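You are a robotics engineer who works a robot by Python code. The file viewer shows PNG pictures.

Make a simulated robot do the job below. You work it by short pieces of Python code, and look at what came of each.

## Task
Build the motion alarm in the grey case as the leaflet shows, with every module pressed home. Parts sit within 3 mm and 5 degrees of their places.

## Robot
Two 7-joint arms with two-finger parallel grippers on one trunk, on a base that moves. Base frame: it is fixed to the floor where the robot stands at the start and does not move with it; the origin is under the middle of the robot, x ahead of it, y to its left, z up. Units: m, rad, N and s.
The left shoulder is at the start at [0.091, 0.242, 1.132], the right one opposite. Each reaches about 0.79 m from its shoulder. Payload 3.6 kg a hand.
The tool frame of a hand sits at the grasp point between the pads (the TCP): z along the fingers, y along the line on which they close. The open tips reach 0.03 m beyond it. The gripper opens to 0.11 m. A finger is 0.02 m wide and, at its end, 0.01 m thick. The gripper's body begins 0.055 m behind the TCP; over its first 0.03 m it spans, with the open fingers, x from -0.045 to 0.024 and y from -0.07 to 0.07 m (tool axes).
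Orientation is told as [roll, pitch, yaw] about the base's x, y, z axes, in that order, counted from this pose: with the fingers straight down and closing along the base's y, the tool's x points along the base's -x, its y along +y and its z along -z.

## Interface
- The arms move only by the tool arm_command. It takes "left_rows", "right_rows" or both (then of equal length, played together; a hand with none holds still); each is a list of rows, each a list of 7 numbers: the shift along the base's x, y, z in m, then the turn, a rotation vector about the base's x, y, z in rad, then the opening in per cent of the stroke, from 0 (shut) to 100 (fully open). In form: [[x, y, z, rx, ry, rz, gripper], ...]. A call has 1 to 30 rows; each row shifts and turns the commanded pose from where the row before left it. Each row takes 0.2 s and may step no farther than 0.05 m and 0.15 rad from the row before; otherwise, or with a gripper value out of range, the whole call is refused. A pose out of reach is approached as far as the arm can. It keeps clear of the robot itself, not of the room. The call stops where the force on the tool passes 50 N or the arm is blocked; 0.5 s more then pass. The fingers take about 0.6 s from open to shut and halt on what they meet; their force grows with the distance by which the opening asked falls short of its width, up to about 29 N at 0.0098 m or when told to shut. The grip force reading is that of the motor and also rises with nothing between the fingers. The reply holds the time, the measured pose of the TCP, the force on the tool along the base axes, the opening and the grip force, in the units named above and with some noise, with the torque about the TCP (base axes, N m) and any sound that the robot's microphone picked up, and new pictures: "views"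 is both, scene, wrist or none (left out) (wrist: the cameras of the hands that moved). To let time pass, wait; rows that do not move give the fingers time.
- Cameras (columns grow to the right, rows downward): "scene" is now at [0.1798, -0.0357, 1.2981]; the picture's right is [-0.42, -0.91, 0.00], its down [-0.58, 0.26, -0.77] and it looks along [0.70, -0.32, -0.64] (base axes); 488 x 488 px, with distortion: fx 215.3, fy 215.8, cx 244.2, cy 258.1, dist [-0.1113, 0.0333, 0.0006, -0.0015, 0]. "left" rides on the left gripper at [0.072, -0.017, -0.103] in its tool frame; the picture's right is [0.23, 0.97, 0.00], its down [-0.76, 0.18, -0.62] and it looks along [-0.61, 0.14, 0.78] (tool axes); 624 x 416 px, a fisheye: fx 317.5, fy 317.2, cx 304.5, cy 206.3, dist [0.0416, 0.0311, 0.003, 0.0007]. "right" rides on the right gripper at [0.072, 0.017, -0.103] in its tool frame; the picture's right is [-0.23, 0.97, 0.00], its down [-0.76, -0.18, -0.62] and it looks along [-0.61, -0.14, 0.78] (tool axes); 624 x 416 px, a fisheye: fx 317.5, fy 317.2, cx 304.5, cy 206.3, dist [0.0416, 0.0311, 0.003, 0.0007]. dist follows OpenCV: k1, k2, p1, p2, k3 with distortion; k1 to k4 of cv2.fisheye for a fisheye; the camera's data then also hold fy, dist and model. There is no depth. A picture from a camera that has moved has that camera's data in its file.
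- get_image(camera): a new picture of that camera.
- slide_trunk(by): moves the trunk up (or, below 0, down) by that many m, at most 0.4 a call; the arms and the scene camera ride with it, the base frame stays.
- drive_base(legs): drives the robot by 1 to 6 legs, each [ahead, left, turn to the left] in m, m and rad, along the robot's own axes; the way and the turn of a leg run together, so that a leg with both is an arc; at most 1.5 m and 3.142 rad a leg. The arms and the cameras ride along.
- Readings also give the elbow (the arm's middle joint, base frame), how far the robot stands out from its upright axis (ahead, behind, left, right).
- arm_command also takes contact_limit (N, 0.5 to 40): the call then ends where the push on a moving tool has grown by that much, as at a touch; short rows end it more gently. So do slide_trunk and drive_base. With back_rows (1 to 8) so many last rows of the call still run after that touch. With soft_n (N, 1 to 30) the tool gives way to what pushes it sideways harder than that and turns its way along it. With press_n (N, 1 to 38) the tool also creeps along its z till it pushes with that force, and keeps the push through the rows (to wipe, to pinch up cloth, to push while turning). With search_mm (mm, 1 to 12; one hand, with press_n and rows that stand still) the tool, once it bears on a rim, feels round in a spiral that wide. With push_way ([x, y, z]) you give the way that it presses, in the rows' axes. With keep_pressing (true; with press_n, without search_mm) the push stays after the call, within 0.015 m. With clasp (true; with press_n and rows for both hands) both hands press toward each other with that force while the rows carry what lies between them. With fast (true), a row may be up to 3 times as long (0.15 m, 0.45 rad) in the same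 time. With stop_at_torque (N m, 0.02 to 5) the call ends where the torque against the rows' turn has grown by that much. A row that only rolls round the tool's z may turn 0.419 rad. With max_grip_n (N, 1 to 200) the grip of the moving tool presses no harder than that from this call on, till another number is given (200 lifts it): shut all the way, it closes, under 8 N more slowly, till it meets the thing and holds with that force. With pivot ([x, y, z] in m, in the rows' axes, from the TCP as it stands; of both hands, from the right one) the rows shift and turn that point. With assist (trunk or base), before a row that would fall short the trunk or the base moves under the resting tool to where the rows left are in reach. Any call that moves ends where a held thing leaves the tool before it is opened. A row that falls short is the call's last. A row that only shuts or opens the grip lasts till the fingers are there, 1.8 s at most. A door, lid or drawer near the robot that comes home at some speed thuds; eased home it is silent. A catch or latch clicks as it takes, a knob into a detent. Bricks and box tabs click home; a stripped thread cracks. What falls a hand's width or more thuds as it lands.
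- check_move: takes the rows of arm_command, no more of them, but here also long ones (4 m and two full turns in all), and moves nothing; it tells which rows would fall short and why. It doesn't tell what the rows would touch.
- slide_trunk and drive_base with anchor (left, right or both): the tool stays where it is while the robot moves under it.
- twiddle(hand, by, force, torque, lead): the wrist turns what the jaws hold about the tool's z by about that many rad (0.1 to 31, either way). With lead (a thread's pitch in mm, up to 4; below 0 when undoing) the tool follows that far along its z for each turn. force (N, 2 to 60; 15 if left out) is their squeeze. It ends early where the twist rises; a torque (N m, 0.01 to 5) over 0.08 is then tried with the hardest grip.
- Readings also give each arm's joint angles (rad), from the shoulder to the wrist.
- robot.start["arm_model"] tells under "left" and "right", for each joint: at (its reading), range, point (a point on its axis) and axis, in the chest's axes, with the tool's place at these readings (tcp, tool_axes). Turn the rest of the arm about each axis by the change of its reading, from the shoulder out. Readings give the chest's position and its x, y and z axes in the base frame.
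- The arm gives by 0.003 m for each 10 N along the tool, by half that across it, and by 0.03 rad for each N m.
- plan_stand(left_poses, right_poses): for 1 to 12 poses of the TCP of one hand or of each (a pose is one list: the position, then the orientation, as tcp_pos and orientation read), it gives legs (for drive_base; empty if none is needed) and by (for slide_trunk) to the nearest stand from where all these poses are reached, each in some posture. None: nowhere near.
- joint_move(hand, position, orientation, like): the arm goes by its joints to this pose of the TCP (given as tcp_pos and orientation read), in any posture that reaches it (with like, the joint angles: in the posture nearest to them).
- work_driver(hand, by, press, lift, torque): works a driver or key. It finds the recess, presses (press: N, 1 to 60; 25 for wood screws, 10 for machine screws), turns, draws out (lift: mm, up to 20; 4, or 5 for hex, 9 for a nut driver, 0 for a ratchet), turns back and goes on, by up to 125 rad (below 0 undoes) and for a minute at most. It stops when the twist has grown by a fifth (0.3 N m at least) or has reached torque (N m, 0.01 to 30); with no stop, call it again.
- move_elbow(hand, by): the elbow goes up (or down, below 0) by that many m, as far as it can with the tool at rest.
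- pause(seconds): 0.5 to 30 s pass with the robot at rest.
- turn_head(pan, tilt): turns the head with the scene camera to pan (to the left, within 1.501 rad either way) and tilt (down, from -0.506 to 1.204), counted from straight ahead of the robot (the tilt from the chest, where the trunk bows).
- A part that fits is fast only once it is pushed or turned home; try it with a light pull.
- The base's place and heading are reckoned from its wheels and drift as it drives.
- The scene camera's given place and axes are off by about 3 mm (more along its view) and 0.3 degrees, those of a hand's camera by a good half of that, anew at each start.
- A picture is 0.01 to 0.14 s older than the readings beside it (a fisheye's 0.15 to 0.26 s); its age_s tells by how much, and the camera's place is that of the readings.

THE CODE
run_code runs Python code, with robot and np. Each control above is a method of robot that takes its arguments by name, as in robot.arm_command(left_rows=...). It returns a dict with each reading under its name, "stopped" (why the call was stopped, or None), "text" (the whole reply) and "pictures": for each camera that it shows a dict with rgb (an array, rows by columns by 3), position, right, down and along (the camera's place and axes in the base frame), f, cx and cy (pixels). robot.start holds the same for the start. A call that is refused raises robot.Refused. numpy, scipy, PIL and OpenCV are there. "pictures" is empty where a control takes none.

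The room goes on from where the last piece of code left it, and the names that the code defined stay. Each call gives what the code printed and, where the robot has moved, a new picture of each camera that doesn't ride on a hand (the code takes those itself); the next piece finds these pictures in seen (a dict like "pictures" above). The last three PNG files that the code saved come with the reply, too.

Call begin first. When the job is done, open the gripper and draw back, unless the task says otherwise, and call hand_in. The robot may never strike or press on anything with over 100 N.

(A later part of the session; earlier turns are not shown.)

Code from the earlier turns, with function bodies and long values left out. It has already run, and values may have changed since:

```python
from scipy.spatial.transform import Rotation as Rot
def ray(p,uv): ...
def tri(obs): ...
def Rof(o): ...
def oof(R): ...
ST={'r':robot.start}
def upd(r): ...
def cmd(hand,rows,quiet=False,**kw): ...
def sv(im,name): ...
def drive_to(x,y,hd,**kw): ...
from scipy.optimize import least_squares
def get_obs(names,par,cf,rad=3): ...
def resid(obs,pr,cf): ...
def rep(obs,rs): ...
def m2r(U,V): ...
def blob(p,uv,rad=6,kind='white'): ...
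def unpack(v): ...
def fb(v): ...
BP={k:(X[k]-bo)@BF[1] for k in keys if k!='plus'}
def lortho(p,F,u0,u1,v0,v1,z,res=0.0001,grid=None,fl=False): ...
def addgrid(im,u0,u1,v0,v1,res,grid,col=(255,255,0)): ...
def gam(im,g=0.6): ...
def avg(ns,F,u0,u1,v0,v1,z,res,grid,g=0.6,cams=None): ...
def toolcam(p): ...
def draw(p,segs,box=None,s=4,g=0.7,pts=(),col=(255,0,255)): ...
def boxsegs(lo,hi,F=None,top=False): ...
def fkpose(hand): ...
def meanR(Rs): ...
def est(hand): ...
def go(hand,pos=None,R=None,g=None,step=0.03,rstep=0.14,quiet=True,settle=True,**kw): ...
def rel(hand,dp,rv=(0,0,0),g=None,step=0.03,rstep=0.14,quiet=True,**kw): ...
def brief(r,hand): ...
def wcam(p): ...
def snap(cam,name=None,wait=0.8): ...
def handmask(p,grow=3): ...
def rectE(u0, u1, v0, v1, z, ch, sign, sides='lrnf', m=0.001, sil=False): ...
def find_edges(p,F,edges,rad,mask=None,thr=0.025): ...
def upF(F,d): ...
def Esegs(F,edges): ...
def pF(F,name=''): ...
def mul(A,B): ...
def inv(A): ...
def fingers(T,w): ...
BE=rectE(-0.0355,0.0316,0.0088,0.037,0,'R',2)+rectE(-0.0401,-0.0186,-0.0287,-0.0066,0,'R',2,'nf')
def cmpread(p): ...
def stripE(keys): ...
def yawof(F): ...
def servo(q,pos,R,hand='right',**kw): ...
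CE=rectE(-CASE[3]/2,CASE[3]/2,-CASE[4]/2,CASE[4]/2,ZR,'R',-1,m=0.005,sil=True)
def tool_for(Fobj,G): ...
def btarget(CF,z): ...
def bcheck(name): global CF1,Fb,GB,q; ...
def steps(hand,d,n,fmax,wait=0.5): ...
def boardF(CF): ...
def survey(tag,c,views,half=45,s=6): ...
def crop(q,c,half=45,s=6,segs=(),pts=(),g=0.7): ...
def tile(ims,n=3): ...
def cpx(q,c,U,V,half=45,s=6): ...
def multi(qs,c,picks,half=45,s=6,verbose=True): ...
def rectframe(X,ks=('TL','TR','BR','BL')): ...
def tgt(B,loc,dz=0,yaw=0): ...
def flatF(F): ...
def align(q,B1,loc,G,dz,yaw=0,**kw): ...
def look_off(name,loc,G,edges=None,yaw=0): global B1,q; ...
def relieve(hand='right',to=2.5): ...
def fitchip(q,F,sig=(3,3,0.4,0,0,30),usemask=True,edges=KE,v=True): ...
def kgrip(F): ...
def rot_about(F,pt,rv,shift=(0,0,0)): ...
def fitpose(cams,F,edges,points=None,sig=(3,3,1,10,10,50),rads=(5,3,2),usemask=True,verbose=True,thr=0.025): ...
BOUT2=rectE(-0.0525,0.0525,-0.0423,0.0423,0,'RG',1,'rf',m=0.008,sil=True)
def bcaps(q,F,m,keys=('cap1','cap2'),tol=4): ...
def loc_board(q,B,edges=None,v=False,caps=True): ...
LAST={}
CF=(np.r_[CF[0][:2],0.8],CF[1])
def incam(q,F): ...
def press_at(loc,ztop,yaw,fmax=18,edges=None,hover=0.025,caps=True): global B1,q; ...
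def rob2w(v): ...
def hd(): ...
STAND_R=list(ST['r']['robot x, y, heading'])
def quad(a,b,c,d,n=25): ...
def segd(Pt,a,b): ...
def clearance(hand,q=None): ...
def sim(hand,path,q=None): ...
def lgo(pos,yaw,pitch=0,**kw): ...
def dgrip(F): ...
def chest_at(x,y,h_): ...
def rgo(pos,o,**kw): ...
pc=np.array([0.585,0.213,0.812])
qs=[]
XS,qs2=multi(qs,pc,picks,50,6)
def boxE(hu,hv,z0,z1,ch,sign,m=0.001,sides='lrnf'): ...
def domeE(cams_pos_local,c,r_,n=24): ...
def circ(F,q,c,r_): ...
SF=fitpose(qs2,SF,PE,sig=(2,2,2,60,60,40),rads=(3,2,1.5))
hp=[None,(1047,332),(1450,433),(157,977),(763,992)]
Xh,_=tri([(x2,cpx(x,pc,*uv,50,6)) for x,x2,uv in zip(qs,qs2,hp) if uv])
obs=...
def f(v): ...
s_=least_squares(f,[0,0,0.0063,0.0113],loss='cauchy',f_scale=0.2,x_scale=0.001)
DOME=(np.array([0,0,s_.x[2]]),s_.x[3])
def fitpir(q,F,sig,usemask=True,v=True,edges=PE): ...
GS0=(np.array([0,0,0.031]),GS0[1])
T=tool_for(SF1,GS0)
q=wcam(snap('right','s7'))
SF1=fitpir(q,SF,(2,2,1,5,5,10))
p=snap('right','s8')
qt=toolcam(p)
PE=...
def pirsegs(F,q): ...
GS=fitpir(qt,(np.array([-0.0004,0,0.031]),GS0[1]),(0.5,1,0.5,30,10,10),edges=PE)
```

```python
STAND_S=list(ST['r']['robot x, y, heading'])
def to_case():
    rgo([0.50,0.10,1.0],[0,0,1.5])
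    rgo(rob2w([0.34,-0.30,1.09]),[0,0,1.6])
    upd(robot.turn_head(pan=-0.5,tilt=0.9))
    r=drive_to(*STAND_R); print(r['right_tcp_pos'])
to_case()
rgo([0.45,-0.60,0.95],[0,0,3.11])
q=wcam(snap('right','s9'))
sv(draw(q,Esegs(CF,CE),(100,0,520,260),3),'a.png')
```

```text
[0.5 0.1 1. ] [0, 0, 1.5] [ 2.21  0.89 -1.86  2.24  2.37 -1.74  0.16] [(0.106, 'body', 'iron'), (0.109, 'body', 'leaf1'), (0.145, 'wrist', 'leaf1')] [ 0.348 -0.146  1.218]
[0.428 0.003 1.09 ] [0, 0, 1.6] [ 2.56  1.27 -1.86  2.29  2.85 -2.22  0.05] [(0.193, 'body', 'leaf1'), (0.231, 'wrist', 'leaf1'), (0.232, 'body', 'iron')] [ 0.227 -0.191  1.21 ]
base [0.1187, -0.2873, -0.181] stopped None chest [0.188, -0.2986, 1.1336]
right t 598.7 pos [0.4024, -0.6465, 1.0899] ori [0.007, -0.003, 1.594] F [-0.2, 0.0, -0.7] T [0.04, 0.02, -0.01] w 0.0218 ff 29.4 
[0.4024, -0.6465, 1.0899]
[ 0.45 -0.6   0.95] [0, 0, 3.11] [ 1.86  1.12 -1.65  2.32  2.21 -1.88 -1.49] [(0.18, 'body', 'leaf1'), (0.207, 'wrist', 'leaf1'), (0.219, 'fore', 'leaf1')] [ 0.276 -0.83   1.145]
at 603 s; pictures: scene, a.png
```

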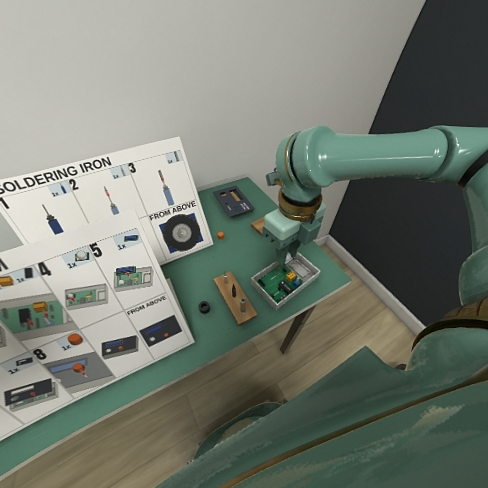

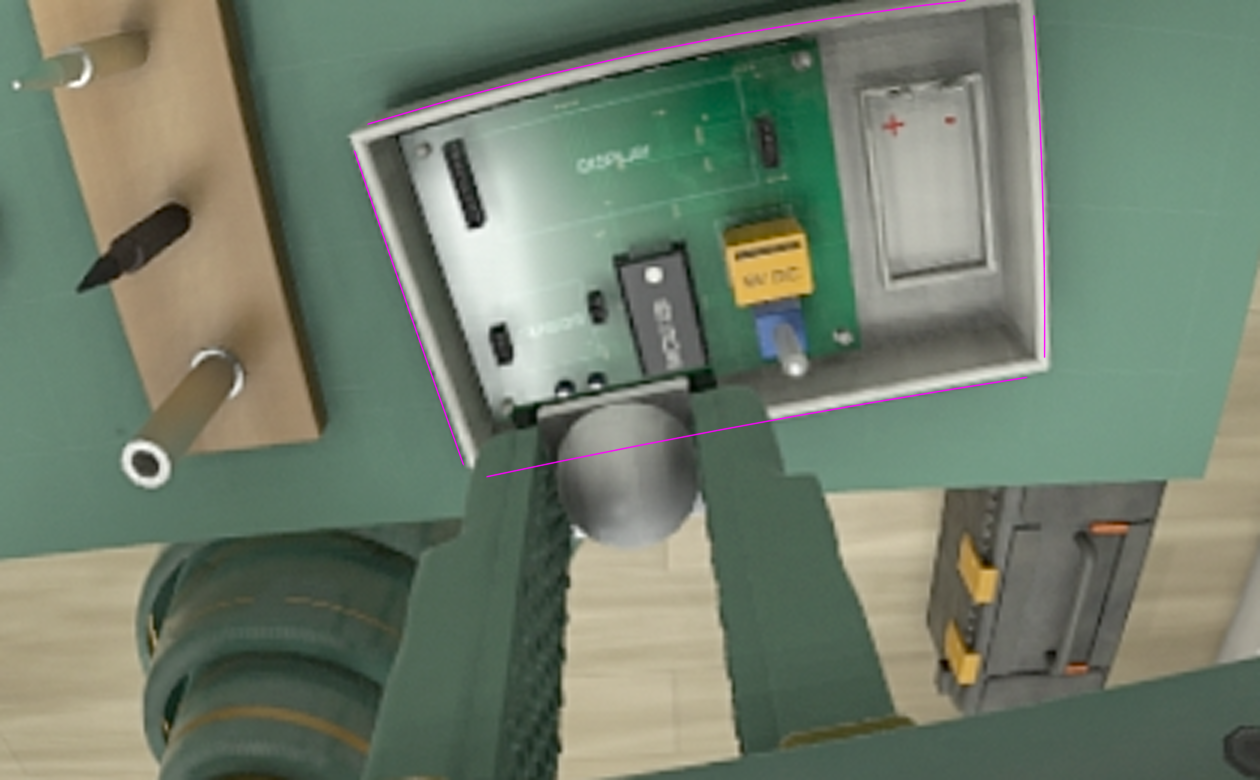

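```python
PIRT=np.array([-0.0292,-0.0176,0.0101])
GS=(np.array([-0.0004,0,0.0309]),Rot.from_euler('xyz',[np.pi+0.005,0,np.pi/2]).as_matrix())
SEs=stripE(['d8','d4'])+BE[:4]+BOUT2[:1]
BP['cdot']=np.array([0.0009,-0.0067,0.0088])
B1=loc_board(q,boardF(CF),SEs,v=True,caps=False); pF(B1)
align(q,B1,PIRT,GS,0.03,step=0.015)
def look_off(name,loc,G,edges=None,yaw=0,caps=True,v=False):
    global q,B1
    q=wcam(snap('right',name)); B1=loc_board(q,B1,edges,caps=caps,v=v)
    off=mul(inv(tgt(B1,loc,0,yaw)),mul(q['T'],G)); pF(off,'off'); return off
off=look_off('s10',PIRT,GS,SEs+stripE(['s3','s2']),caps=False,v=True)
sv(draw(q,Esegs(B1,SEs+stripE(['s3','s2'])),(180,0,560,260),4,pts=[B1[0]+B1[1]@BP['cdot']]),'a.png')
align(q,B1,PIRT,GS,0.011,step=0.003,contact_limit=3)
off=look_off('s11',PIRT,GS,SEs,caps=False,v=True)
sv(draw(q,Esegs(B1,SEs+stripE(['s3','s2'])),(180,0,560,260),4,pts=[B1[0]+B1[1]@BP['cdot']]),'b.png')
```

```text
shift mm/mrad [-0.2 -1.   0.   0.   0.1 -1.8]
    d8l0:0.1(8) d8n2:0.6(2) d8r5:0.1(8) d8f7:-0.5(2) d4r9:-0.5(4) d4n10:0.8(2) d4l12:1.0(4) d4f15:-0.3(1) l16:-0.9(9) r17:-0.1(6) n18:0.2(17) f19:0.2(25) r20:-0.0(28)
 [ 452.3 -605.3  807.4] rpy [ 0.0001  0.0002 -1.5896]
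  servo [-14.9  23.9 -70.4] [-0.9  4.9  9. ]
  shift mm/mrad [ 0.1 -0.9  0.3  0.1 -0.  -3.3]
    d8l0:-0.3(13) d8n2:0.1(2) d8f7:-0.6(2) d4r9:-0.6(6) d4n10:0.7(1) d4l12:0.3(1) d4f15:-0.5(1) l16:0.1(9) r17:-0.2(8) n18:0.0(30) f19:0.1(30) r20:-0.0(30) s3l21:-0.2(3) s3r26:0.1(3) s3f28:0.1(2) s2r30:0.2(1) s2n31:-0.0(2) s2f36:0.2(1)
off [-1.1  0.1 29.9] rpy [ 0.0023  0.     -0.0012]
  servo [ -0.   -1.1 -18.9] [0.1 2.4 1.2]
  shift mm/mrad [ 0.1 -0.9  0.1  0.1 -0.1 -2.2]
    d8l0:-0.4(8) d8n2:0.5(1) d8f7:-0.7(2) d4r9:-0.7(7) d4n10:0.7(1) d4l12:0.7(2) d4f15:-0.3(1) l16:0.1(8) r17:0.3(17) n18:-0.0(30) f19:0.1(29) r20:-0.0(30)
off [ 0.2  0.3 11.3] rpy [ 0.0016  0.0002 -0.0021]
at 608 s; pictures: scene, a.png, b.png
```

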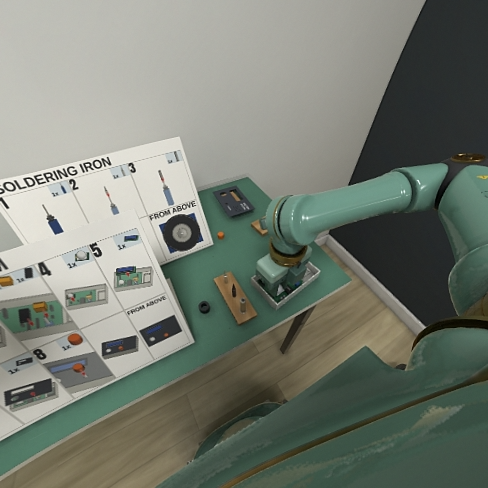

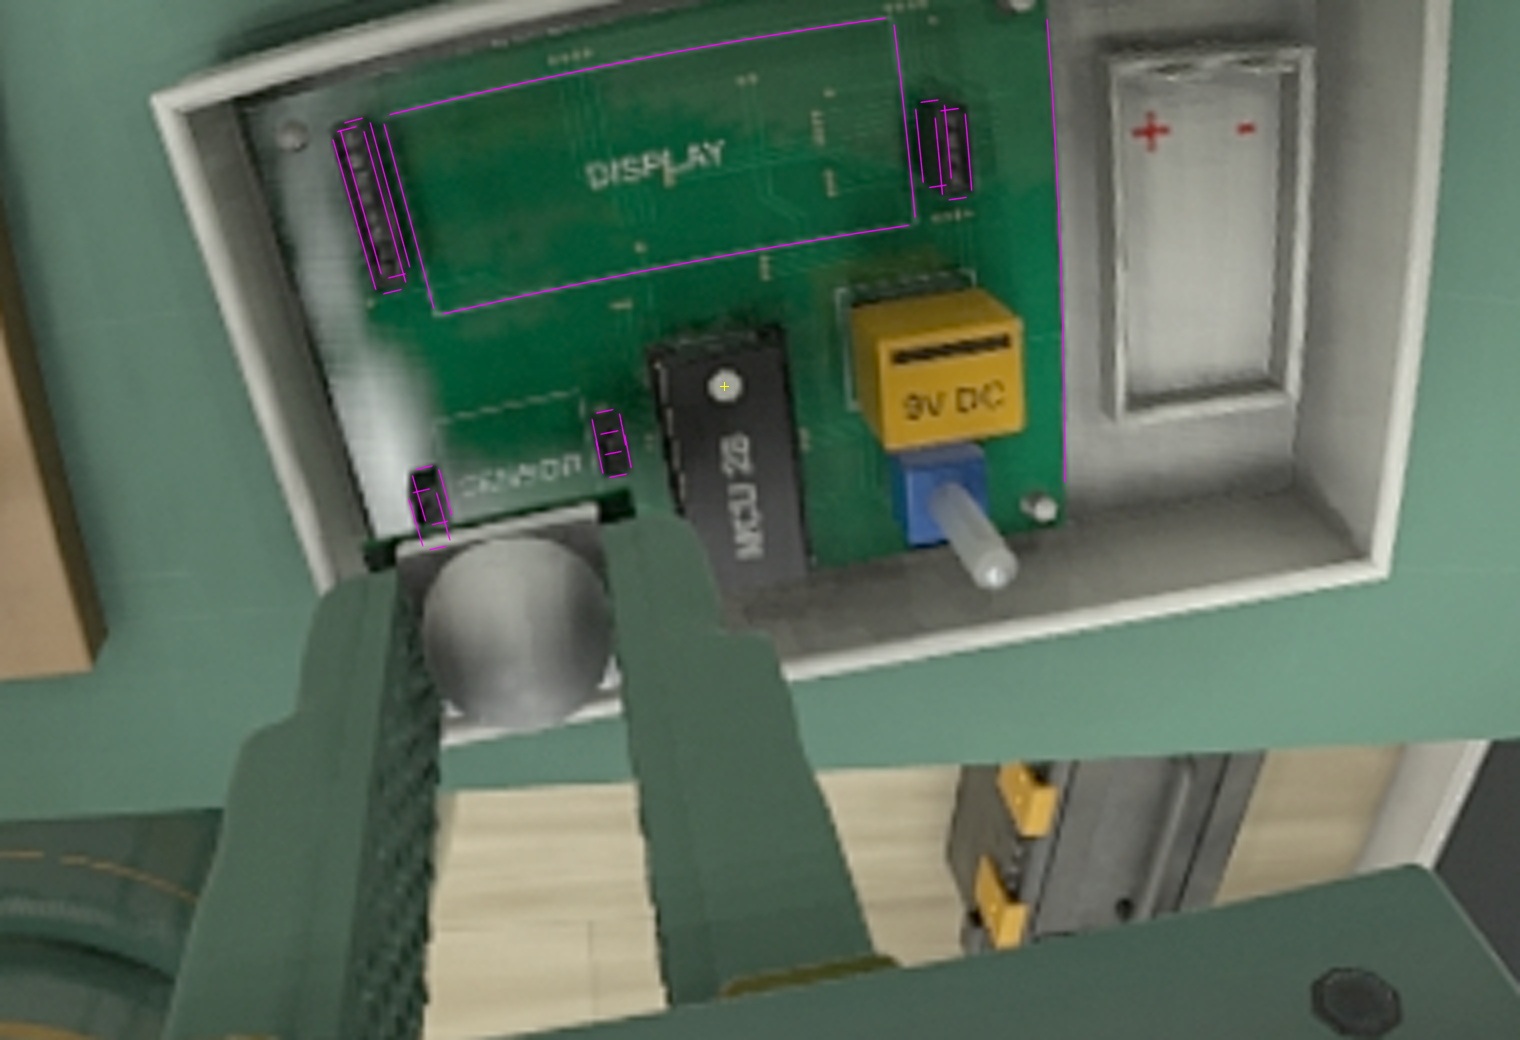

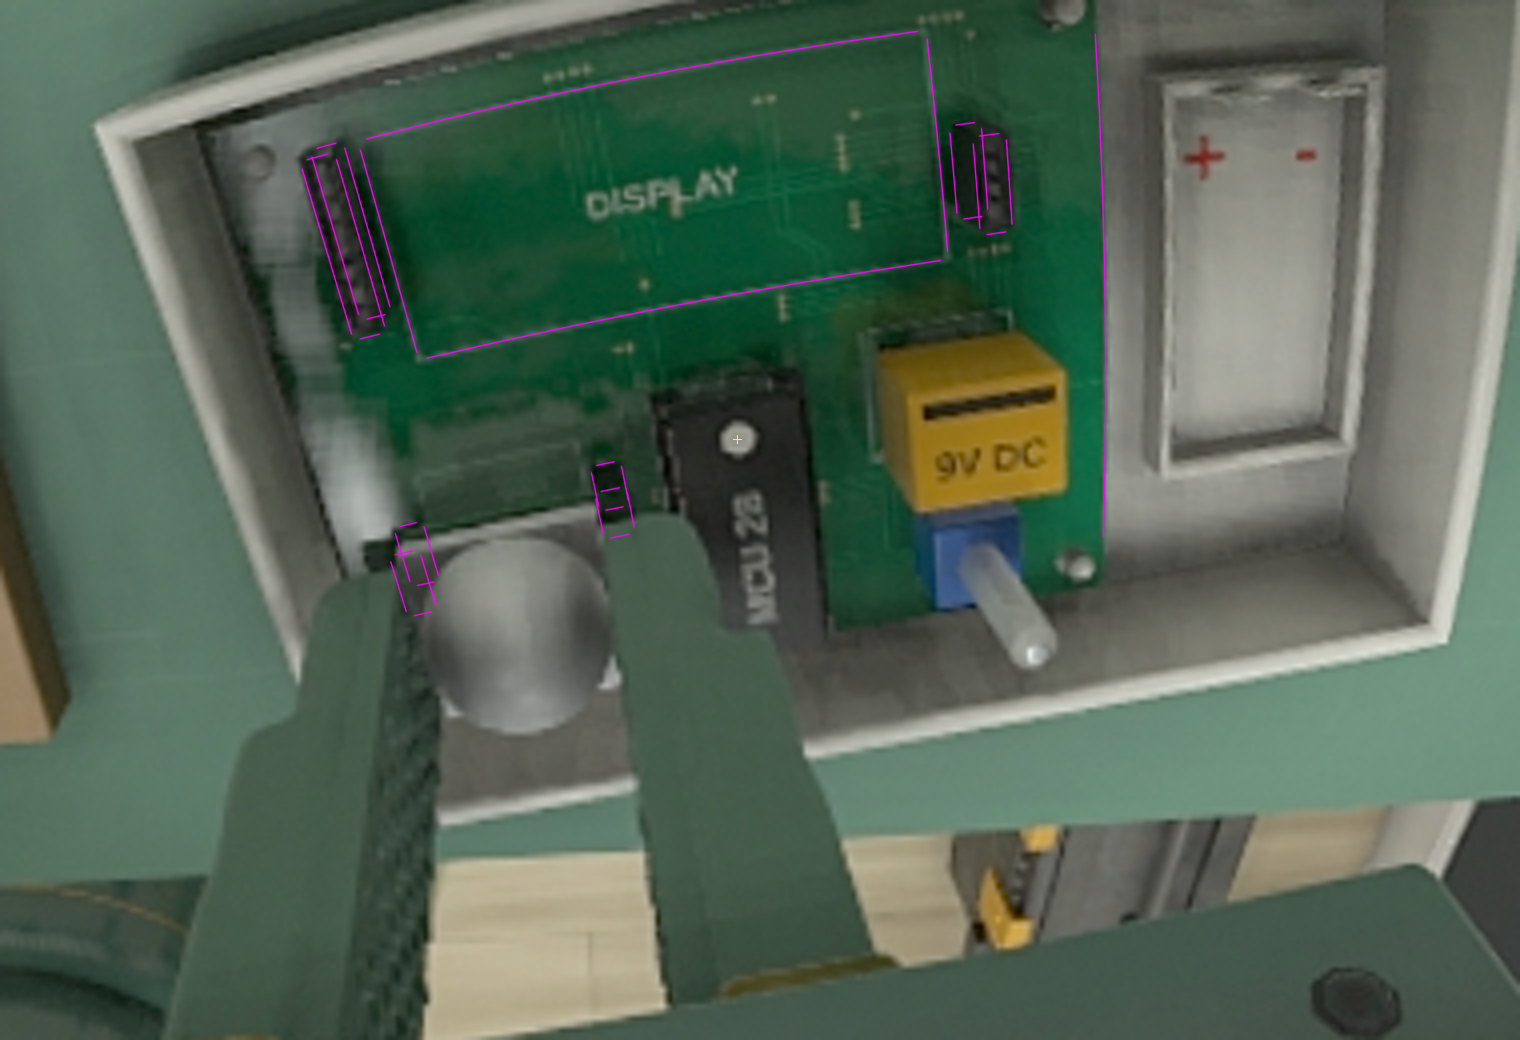

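```python
r=rel('right',B1[1]@np.array([-0.0001,-0.0002,-0.002]),step=0.001,contact_limit=3)
off=look_off('s12',PIRT,GS,SEs,caps=False)
r=steps('right',(0,0,-0.0008),16,4)
off=look_off('s13',PIRT,GS,SEs,caps=False)
sv(draw(q,[],(220,60,440,240),5),'a.png')
```

```text
off [ 0.6 -0.1  9.6] rpy [ 0.0034  0.0007 -0.0014]
0 fk [ 436.4 -577.6  857.2] z 0.858 F [ 0.3  0.2 -0.9] T [-0.01, 0.02, 0.03] w 0.0218 []
1 fk [ 435.6 -578.2  856.8] z 0.8553 F [0.3 0.1 0.9] T [0.01, -0.02, 0.02] w 0.0218 []
2 fk [ 435.3 -577.5  856.2] z 0.8548 F [-0.3  0.5  0.5] T [-0.02, 0.02, 0.0] w 0.0218 []
3 fk [ 436.  -577.5  855.5] z 0.8552 F [ 0.4 -0.2 -0.8] T [0.04, 0.0, 0.01] w 0.0218 []
4 fk [ 436.  -577.5  855.5] z 0.8552 F [0.  0.5 0.4] T [-0.03, -0.02, 0.0] w 0.0218 []
5 fk [ 435.9 -577.8  853.4] z 0.8543 F [ 0.7  0.1 -1.1] T [0.02, -0.01, 0.01] w 0.0218 []
6 fk [ 436.4 -577.5  853.1] z 0.8526 F [ 0.1 -0.9  1.7] T [-0.03, 0.06, 0.01] w 0.0218 ['heard: snap']
7 fk [ 436.  -577.1  853.4] z 0.8525 F [ 1.3 -1.8  3.3] T [-0.12, -0.04, 0.01] w 0.0218 []
8 fk [ 435.8 -577.2  853.1] z 0.8525 F [ 0.1 -1.8  4. ] T [-0.04, -0.04, 0.03] w 0.0218 []
off [0.2 0.6 3.8] rpy [ 0.003  -0.002  -0.0047]
at 618 s; pictures: scene, a.png
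```

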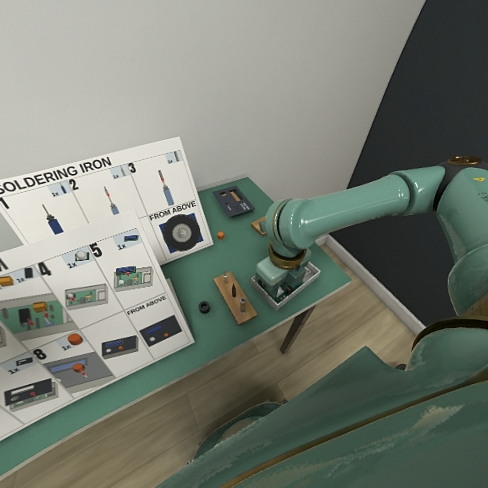

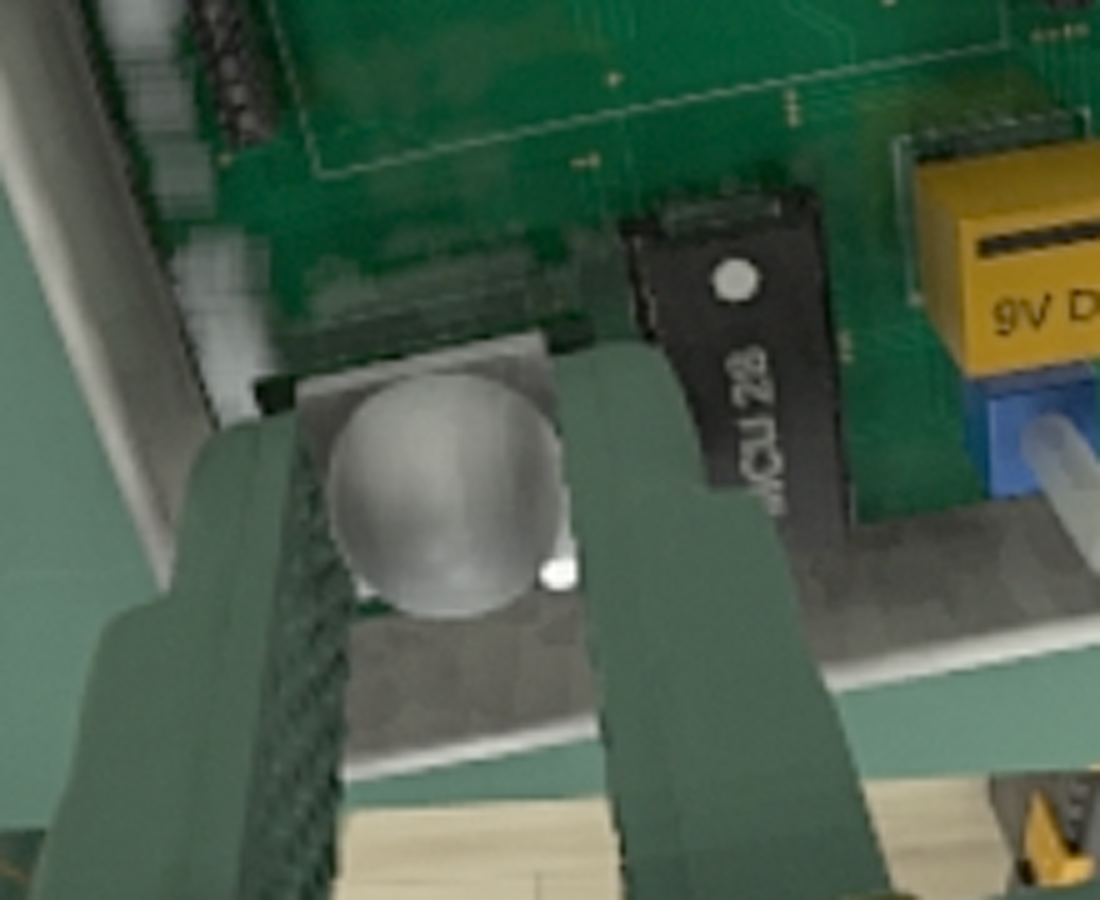

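```python
r=steps('right',(0,0,-0.001),9,17)
off=look_off('s14',PIRT,GS,SEs,caps=False)
relieve(to=2)
cmd('right',[[0,0,0,0,0,0,23.5]])
r=rel('right',[0,0,0.045],step=0.008,quiet=False)
cmd('right',[[0,0,0,0,0,0,70]],quiet=True)
CF=flatF(LAST['case']); CF=(np.r_[CF[0][:2],0.8],CF[1])
cpos=B1[0]+B1[1]@PIRT
qs,ims=survey('pi',cpos,[(3.11,0.03,0.90,0),(3.11,0.05,0.905,-0.3),(1.54,0.02,0.915,0),(-0.03,0.0,0.905,0.1)],half=60,s=4)
Bs=[loc_board(x,boardF(CF),SEs,caps=False) for x in qs]
qb=[incam(x,b) for x,b in zip(qs,Bs)]
Fp=fitpose(qb,(PIRT+[0,0,0.003],np.eye(3)),PE,sig=(1,1,2,20,20,20),rads=(3,2,1.5),usemask=False); pF(Fp,'sensor in board')
sv(tile([crop(x,PIRT,60,4,boxsegs((-0.016,-0.012,-0.0016),(0.016,0.012,0),Fp,top=True)) for x in qb],2),'a.png')
```

```text
0 fk [ 435.6 -577.2  853. ] z 0.8524 F [1.2 1.5 5.3] T [0.04, 0.0, -0.02] w 0.0218 []
1 fk [ 435.1 -577.   852.5] z 0.8523 F [0.5 0.  8.4] T [0.02, -0.02, 0.01] w 0.0218 []
2 fk [ 436.1 -577.2  852.9] z 0.8522 F [-0.4  1.  11.4] T [0.0, -0.02, 0.02] w 0.0218 []
3 fk [ 435.7 -577.3  852.4] z 0.8517 F [-1.3 -0.3 13.7] T [0.01, 0.0, 0.02] w 0.0218 []
4 fk [ 434.3 -577.4  852.3] z 0.8516 F [-0.6 -0.6 17.1] T [0.0, 0.0, 0.04] w 0.0218 []
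off [0.2 0.7 3.2] rpy [ 0.0056 -0.0001 -0.0052]
right t 627.4 pos [0.4342, -0.5761, 0.8517] ori [0.0, -0.002, 3.121] F [-0.3, 0.5, 1.2] T [0.01, -0.05, 0.02] w 0.0218 ff 28.5 
right t 628.0 pos [0.4357, -0.5769, 0.8519] ori [0.007, -0.006, 3.121] F [-0.1, 1.0, 0.3] T [0.01, 0.02, -0.01] w 0.0259 ff 0.0 
right t 629.6 pos [0.4345, -0.5762, 0.8972] ori [0.007, -0.006, 3.121] F [0.0, -0.1, -0.1] T [0.04, -0.02, 0.01] w 0.0259 ff 0.1 
  shift mm/mrad [-0.   0.1 -0.3 -5.9 -6.7 -0.3]
    l0:-0.5(1) f7:-0.3(4) l8:0.1(6) r11:-0.2(9) f12:0.2(9)
    l0:-0.5(1) n2:-0.4(3) r5:-0.4(1) f7:-0.6(1) l8:-0.4(4) r11:0.2(4) f12:-0.2(10)
    r5:-0.2(2) l8:0.2(5) r11:1.3(4)
    n6:-1.7(1) r9:-0.1(10) l10:-0.1(10)
sensor in board [-29.2 -17.5  12.8] rpy [-0.0059 -0.0067 -0.0003]
at 643 s; pictures: scene, a.png
```

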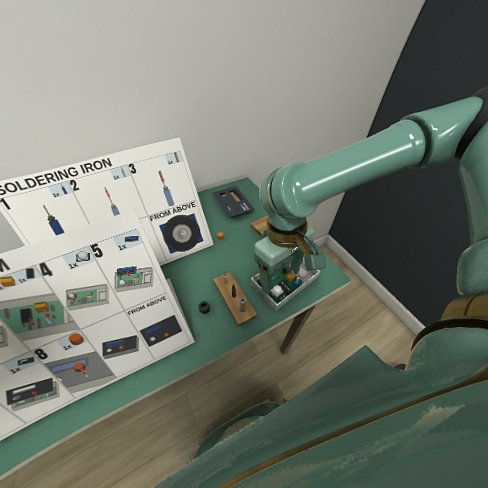

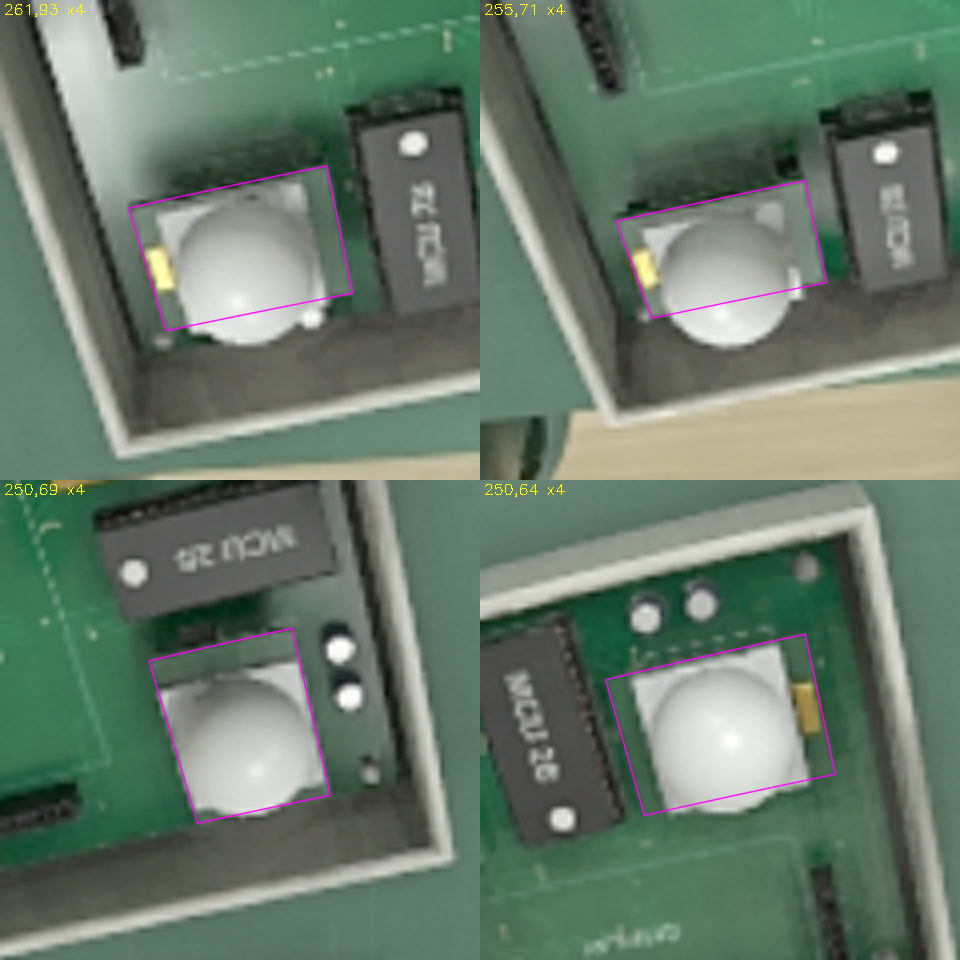

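```python
def to_stage():
    rgo([0.44,-0.62,0.99],[0,0,0.5],g=85)
    rgo(rob2w([0.36,-0.29,1.09]),[0,0,0.5])
    upd(robot.turn_head(pan=0.0,tilt=0.8))
    r=drive_to(*STAND_S); print(r['right_tcp_pos'])
    rgo([0.50,0.10,1.02],[0,0,0.3])
to_stage()
rgo([0.56,0.25,0.94],[0,0,0.0])
dc=np.array([0.60,0.32,0.812]); qs=[];ims=[]
for i,(pos,o) in enumerate([([0.57,0.325,0.89],[0,0,-0.18]),([0.60,0.32,0.885],[0,0.2,-0.18]),([0.595,0.30,0.885],[0,0,1.39]),([0.61,0.315,0.89],[0,0,2.96])]):
    rgo(pos,o); q=wcam(snap('right','d%d'%i)); qs.append(q); ims.append(crop(q,dc,95,4))
sv(tile(ims,2),'a.png')
```

```text
[ 0.44 -0.62  0.99] [0, 0, 0.5] [ 2.31  1.16 -2.    2.32  2.32 -1.78  0.98] [(0.213, 'body', 'leaf1'), (0.237, 'wrist', 'leaf1'), (0.253, 'fore', 'leaf1')] [ 0.246 -0.831  1.201]
[ 0.421 -0.637  1.09 ] [0, 0, 0.5] [ 2.61  1.19 -1.96  2.26  2.76 -2.09  1.07] [(0.265, 'body', 'leaf1'), (0.288, 'wrist', 'leaf1'), (0.322, 'fore', 'leaf1')] [ 0.213 -0.83   1.232]
base [0.1414, 0.3678, -0.172] stopped None chest [0.2127, 0.3535, 1.1386]
right t 652.2 pos [0.4491, 0.0169, 1.0909] ori [-0.002, 0.001, 0.505] F [0.7, -0.2, 0.0] T [0.01, -0.02, -0.03] w 0.0929 ff 0.0 
[0.4491, 0.0169, 1.0909]
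[0.5  0.1  1.02] [0, 0, 0.3] [ 2.34  0.88 -1.95  2.23  2.41 -1.7   1.3 ] [(0.124, 'body', 'leaf1'), (0.141, 'body', 'iron'), (0.156, 'wrist', 'leaf1')] [ 0.341 -0.139  1.245]
[0.56 0.25 0.94] [0, 0, 0.0] [ 2.12  0.31 -1.98  1.91  2.22 -1.41  1.72] [(0.101, 'body', 'iron'), (0.136, 'wrist', 'iron'), (0.143, 'body', 'leaf1')] [ 0.466 -0.001  1.23 ]
[0.57  0.325 0.89 ] [0, 0, -0.18] [ 2.02  0.05 -2.02  1.72  2.15 -1.31  1.94] [(0.158, 'body', 'iron'), (0.158, 'fore', 'iron'), (0.173, 'fore', 'leaf1')] [0.495 0.074 1.201]
[0.6   0.32  0.885] [0, 0.2, -0.18] [ 1.91  0.03 -1.98  1.42  2.43 -1.5   1.7 ] [(0.122, 'fore', 'iron'), (0.133, 'body', 'iron'), (0.145, 'fore', 'leaf1')] [0.501 0.081 1.169]
[0.595 0.3   0.885] [0, 0, 1.39] [ 1.74  0.19 -1.72  1.66  2.05 -1.69  0.43] [(0.112, 'fore', 'iron'), (0.124, 'fore', 'leaf1'), (0.127, 'upper', 'leaf1')] [0.494 0.033 1.123]
[0.61  0.315 0.89 ] [0, 0, 2.96] [ 1.57  0.13 -1.51  1.56  2.01 -1.95 -1.08] [(0.099, 'fore', 'iron'), (0.106, 'upper', 'leaf1'), (0.11, 'fore', 'leaf1')] [0.493 0.051 1.075]
at 670 s; pictures: scene, a.png
```

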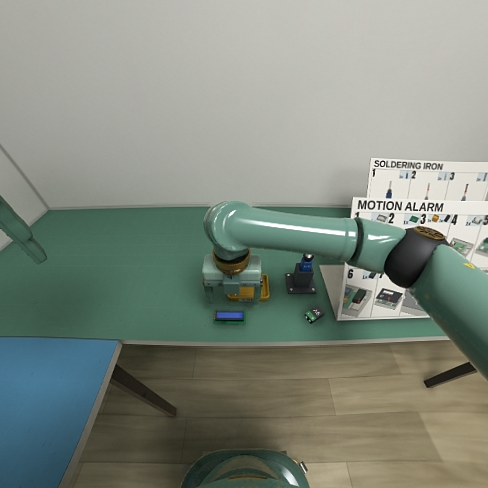

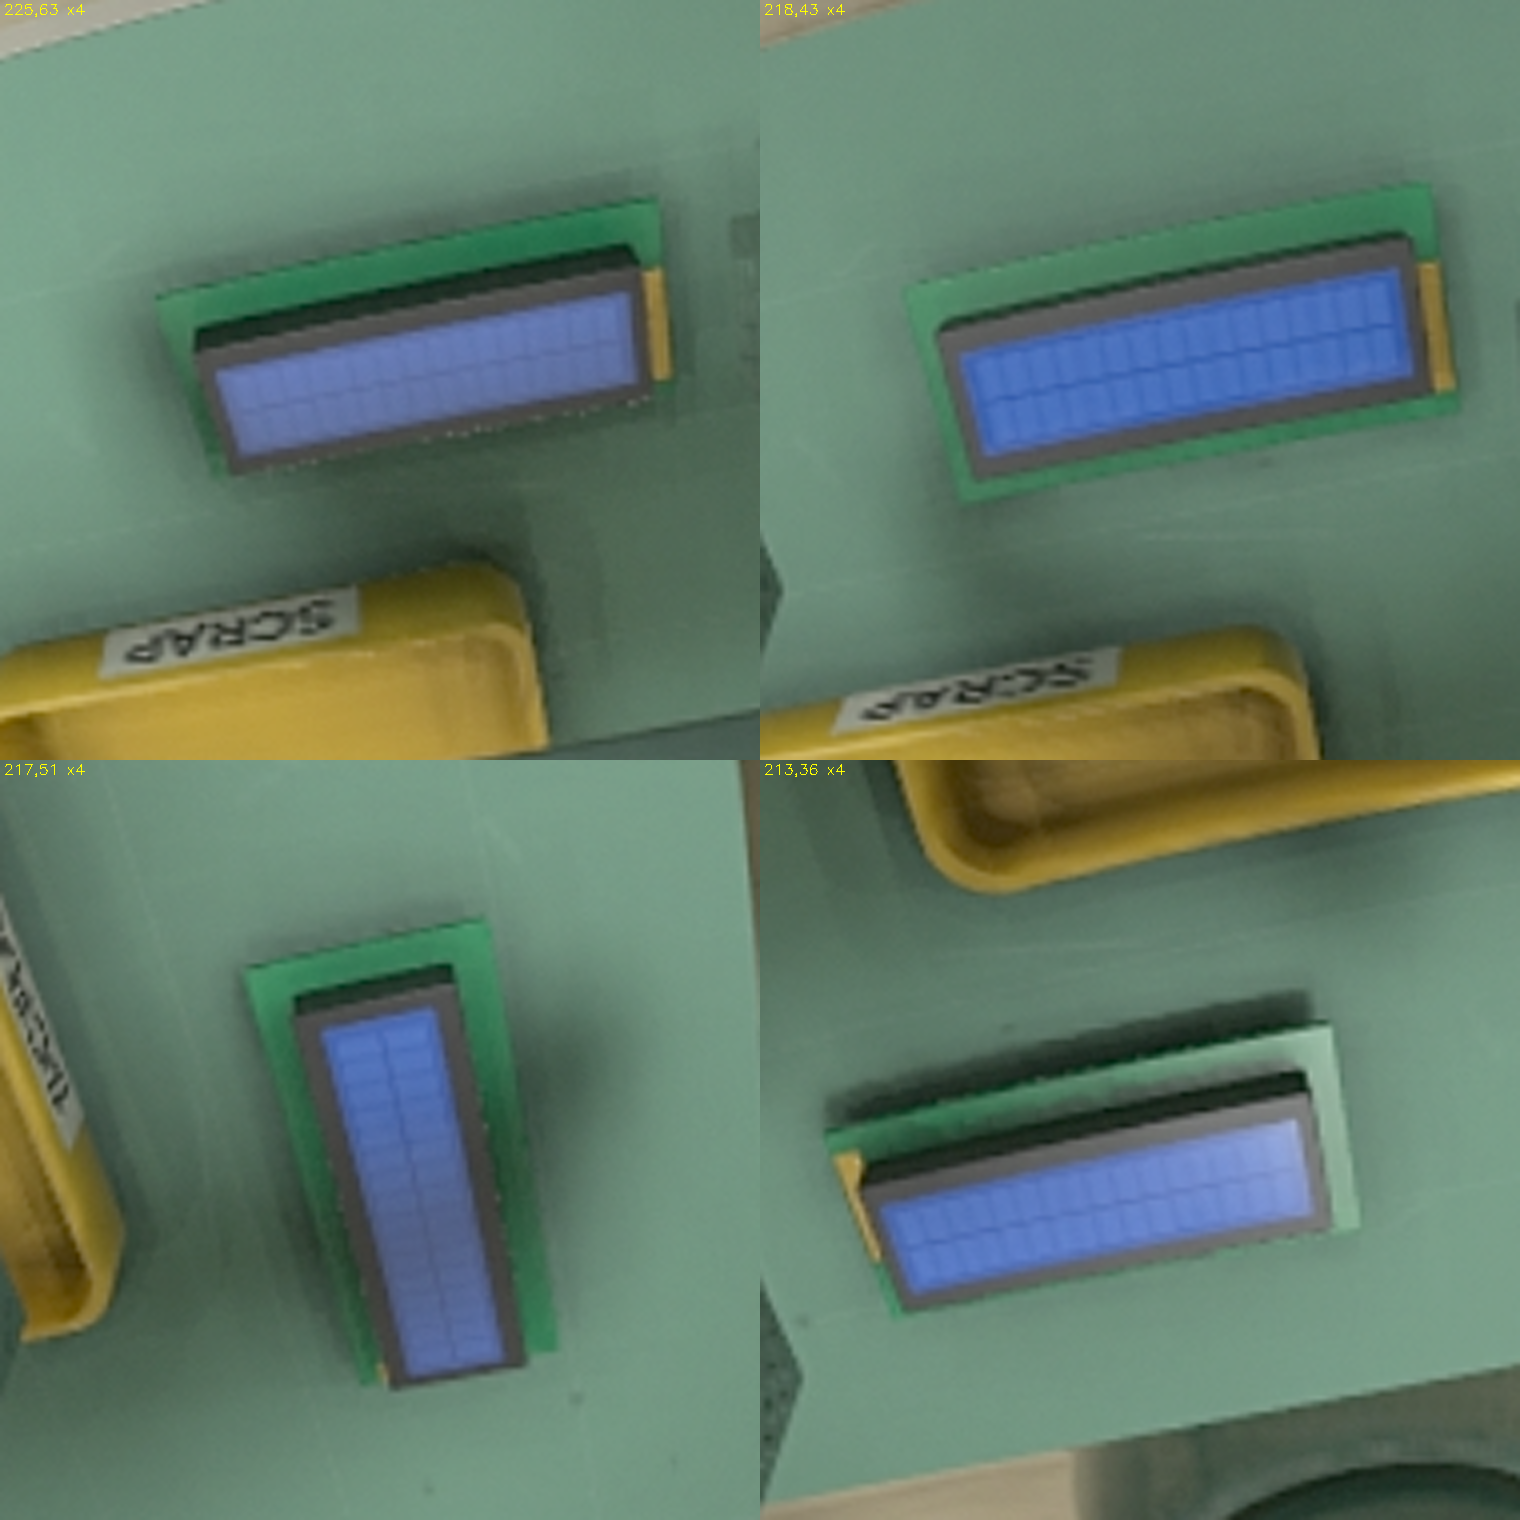

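```python
picks=[dict(BL=(630,292),TL=(637,383),BR=(216,372),TR=(238,458),bBL=(641,267),bTL=(650,400),bBR=(193,354),bTR=(231,477),pBL=(659,199),pBR=(156,300),h1=(652,270),h2=(661,380)),
dict(BL=(1400,268),TL=(1414,375),BR=(961,354),TR=(983,458),bBL=(1412,242),bTL=(1430,396),bBR=(938,334),bTR=(974,481),pBL=(1430,182),pTL=(1462,411),pBR=(904,289),pTR=(963,503),h1=(1430,264),h2=(1445,391)),
dict(TR=(321,1028),BR=(435,1007),TL=(406,1377),BL=(504,1362),bTR=(293,1016),bBR=(455,983),bTL=(391,1390),bBL=(526,1367),pTR=(245,970),pBR=(487,920),pTL=(363,1386),pBL=(559,1349)),
dict(TL=(881,1207),TR=(1298,1118),BR=(1314,1214),BL=(912,1296),bTL=(860,1190),bTR=(1310,1091),bBR=(1333,1229),bBL=(904,1313),pTL=(825,1135),pTR=(1333,1024),pBR=(1361,1227),pBL=(896,1319),h2=(846,1154))]
XD,qd=multi(qs,dc,picks,95,4,verbose=False); DF=rectframe(XD)
sv(np.vstack([addgrid(gam(np.mean([lortho(x,DF,-0.045,0.045,-0.022,0.022,z,0.00007) for x in qd],0)),-0.045,0.045,-0.022,0.022,0.00007,0.005) for z in(0,-0.008)]),'a.png')
```

```text
size 64.0 16.1 slope -0.0037468530509035787 -0.007627914250621364
 [596.8 328.4 821.8] rpy [ 0.      0.     -1.7578]
{'BL': [-32.1, -8.2, 0.3], 'BR': [31.8, -7.9, -0.2], 'TL': [-31.9, 7.9, -0.1], 'TR': [32.2, 8.2, -0.1], 'bBL': [-34.4, -11.5, -0.5], 'bBR': [34.4, -11.4, -0.8], 'bTL': [-33.9, 11.4, 0.0], 'bTR': [34.5, 11.8, -0.8], 'h1': [-38.1, -5.7, -10.9], 'h2': [-37.5, 13.8, -9.4], 'pBL': [-39.8, -18.0, -10.2], 'pBR': [39.6, -17.5, -10.0], 'pTL': [-39.9, 17.6, -9.9], 'pTR': [39.7, 17.9, -10.0]}
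at 670 s; pictures: a.png
```

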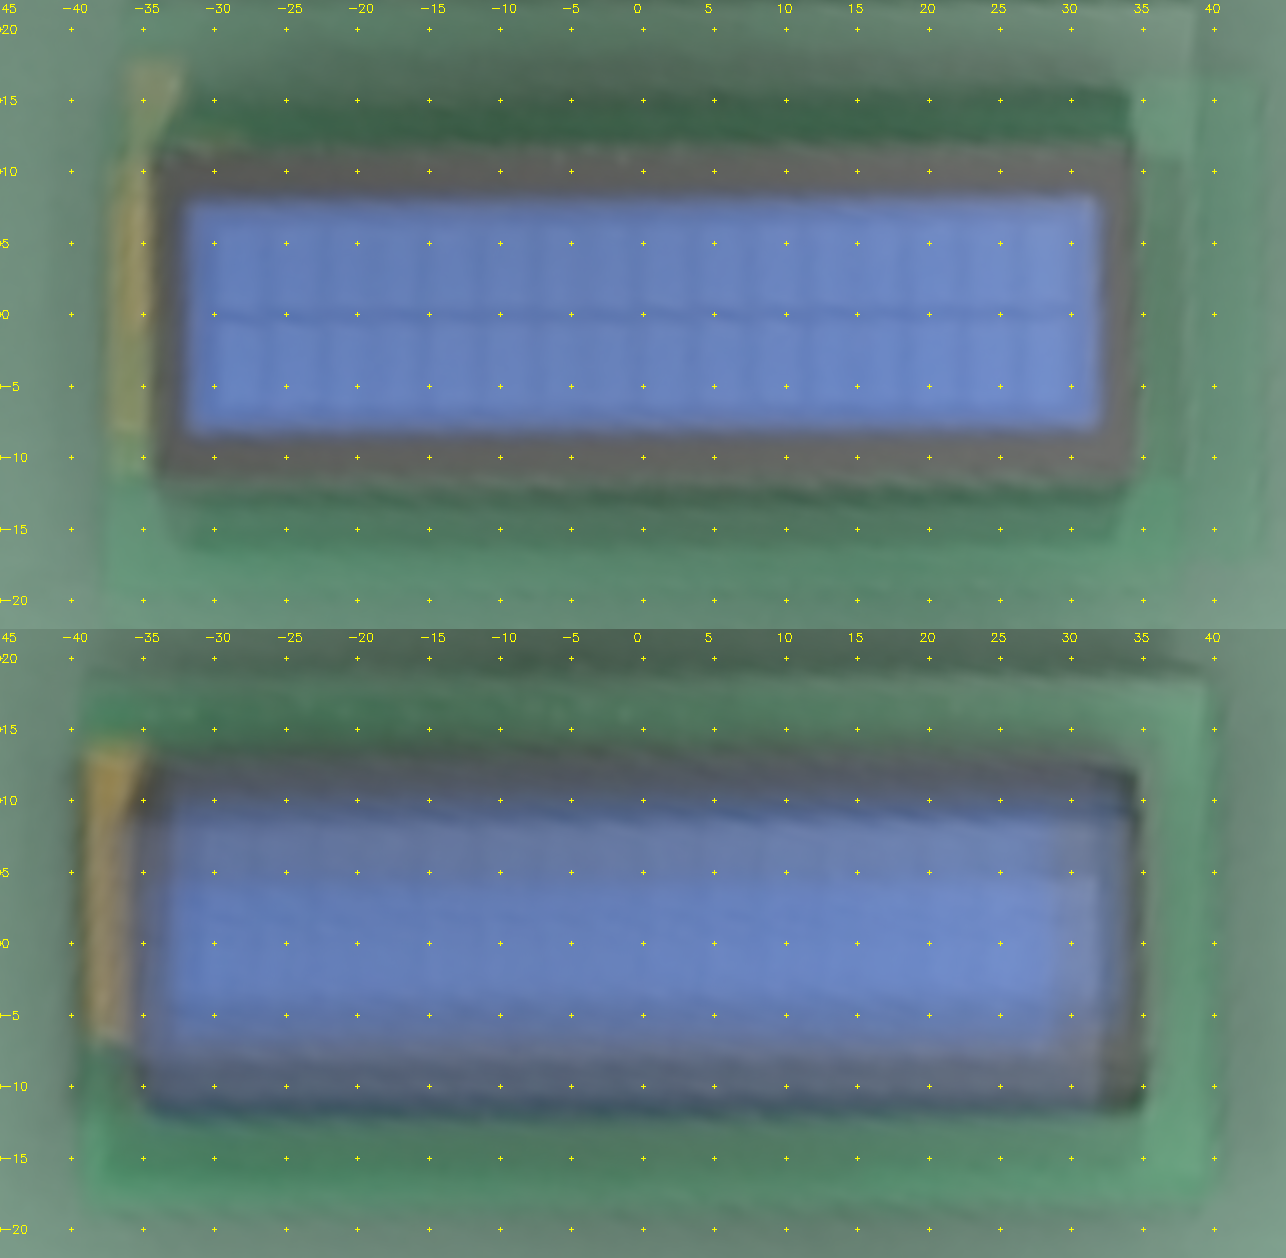

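```python
DE=rectE(-0.0322,0.0322,-0.0081,0.0081,0,'RB',1)
DP=rectE(-0.04,0.04,-0.018,0.018,-0.01,'RG',1,'n')
DF=(np.r_[DF[0][:2],0.8205],DF[1])
rgo([0.60,0.32,0.89],[0,0,1.39],g=68)
rgo(np.r_[DF[0][:2],0.865],[0,0,yawof(DF)+np.pi/2])
q=wcam(snap('right','d5')); DF1=fitpose([q],DF,DE,sig=(4,4,1,0,0,30),rads=(6,3,2)); pF(DF1)
r=servo(q,np.r_[DF1[0][:2],0.846],Rof([0,0,yawof(DF1)+np.pi/2]),step=0.002,contact_limit=3,quiet=False)
q=wcam(snap('right','d6')); DF1=fitpose([q],DF1,DE,sig=(4,4,1,0,0,30),rads=(4,2)); pF(mul(inv(q['T']),DF1),'in tool')
r=servo(q,np.r_[DF1[0][:2],q['T'][0][2]],Rof([0,0,yawof(DF1)+np.pi/2]))
r=steps('right',(0,0,-0.0008),12,2.2)
q=wcam(snap('right','d7')); DF1=fitpose([q],DF1,DE,sig=(4,4,2,0,0,30),rads=(4,2)); pF(mul(inv(q['T']),DF1),'in tool')
sv(crop(q,DF1[0],120,5,Esegs(DF1,DE+DP)),'a.png')
```

```text
[0.6  0.32 0.89] [0, 0, 1.39] [ 1.77  0.12 -1.74  1.6   2.08 -1.68  0.43] [(0.119, 'fore', 'iron'), (0.13, 'upper', 'leaf1'), (0.131, 'fore', 'leaf1')] [0.499 0.054 1.13 ]
[0.597 0.328 0.865] [0, 0, np.float64(-0.18696412491238545)] [ 1.91  0.02 -2.    1.57  2.11 -1.36  1.89] [(0.133, 'fore', 'iron'), (0.15, 'body', 'iron'), (0.153, 'fore', 'leaf1')] [0.502 0.082 1.168]
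  shift mm/mrad [ 0.5  1.  -0.   0.   0.   2.5]
    l0:-0.1(8) r1:-0.1(8) n2:0.1(30) f3:0.1(30)
 [597.7 327.7 820.5] rpy [ 0.      0.     -1.7553]
  servo [  1.   -0.  -19.3] [ 1.6  0.6 -1. ]
right t 679.3 pos [0.5973, 0.3278, 0.846] ori [-0.001, -0.002, -0.183] F [0.2, -0.3, -0.2] T [0.02, -0.01, 0.03] w 0.075 ff 0.2 
  shift mm/mrad [-0.7 -0.1 -0.2  0.   0.  -0.4]
    l0:-0.1(9) r1:-0.0(8) n2:0.1(30) f3:0.1(30)
in tool [-0.3 -0.3 26. ] rpy [ 3.1408 -0.0012 -1.5691]
  servo [ 0.3 -0.4  0. ] [ 1.3  0.6 -1.7]
0 fk [599.4 327.5 845.7] z 0.8447 F [ 0.  -0.7  0.2] T [0.01, -0.01, 0.0] w 0.075 []
1 fk [598.9 327.9 844.9] z 0.8436 F [-1.2 -0.2 -0.1] T [0.02, 0.01, 0.03] w 0.075 []
2 fk [598.9 327.9 844.9] z 0.8436 F [-0.3  0.5  0.2] T [-0.05, -0.02, 0.0] w 0.075 []
3 fk [599.3 328.  843.1] z 0.8439 F [-0.6  0.1  0.2] T [-0.01, 0.0, 0.02] w 0.075 []
4 fk [598.6 326.8 842.4] z 0.8425 F [-0.6  0.   0.6] T [-0.02, 0.01, 0.04] w 0.075 []
5 fk [599.1 327.3 842.1] z 0.8416 F [-0.1  0.4 -0.3] T [0.02, 0.02, -0.01] w 0.075 []
6 fk [599.2 327.9 841.5] z 0.8411 F [ 0.4 -0.2 -0.2] T [-0.03, 0.04, 0.01] w 0.075 []
7 fk [598.7 327.6 840.3] z 0.8407 F [-0.7 -0.6  1.1] T [-0.09, 0.04, -0.02] w 0.0751 []
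8 fk [599.  327.9 840.5] z 0.8404 F [-0.7 -0.3  2.9] T [-0.11, 0.07, -0.01] w 0.0751 []
  shift mm/mrad [0.2 0.3 0.2 0.  0.  1.2]
    l0:-0.0(9) r1:-0.3(2) n2:0.0(30) f3:0.1(30)
in tool [ 0.3  0.5 20. ] rpy [ 3.1409  0.0027 -1.579 ]
at 690 s; pictures: scene, a.png
```

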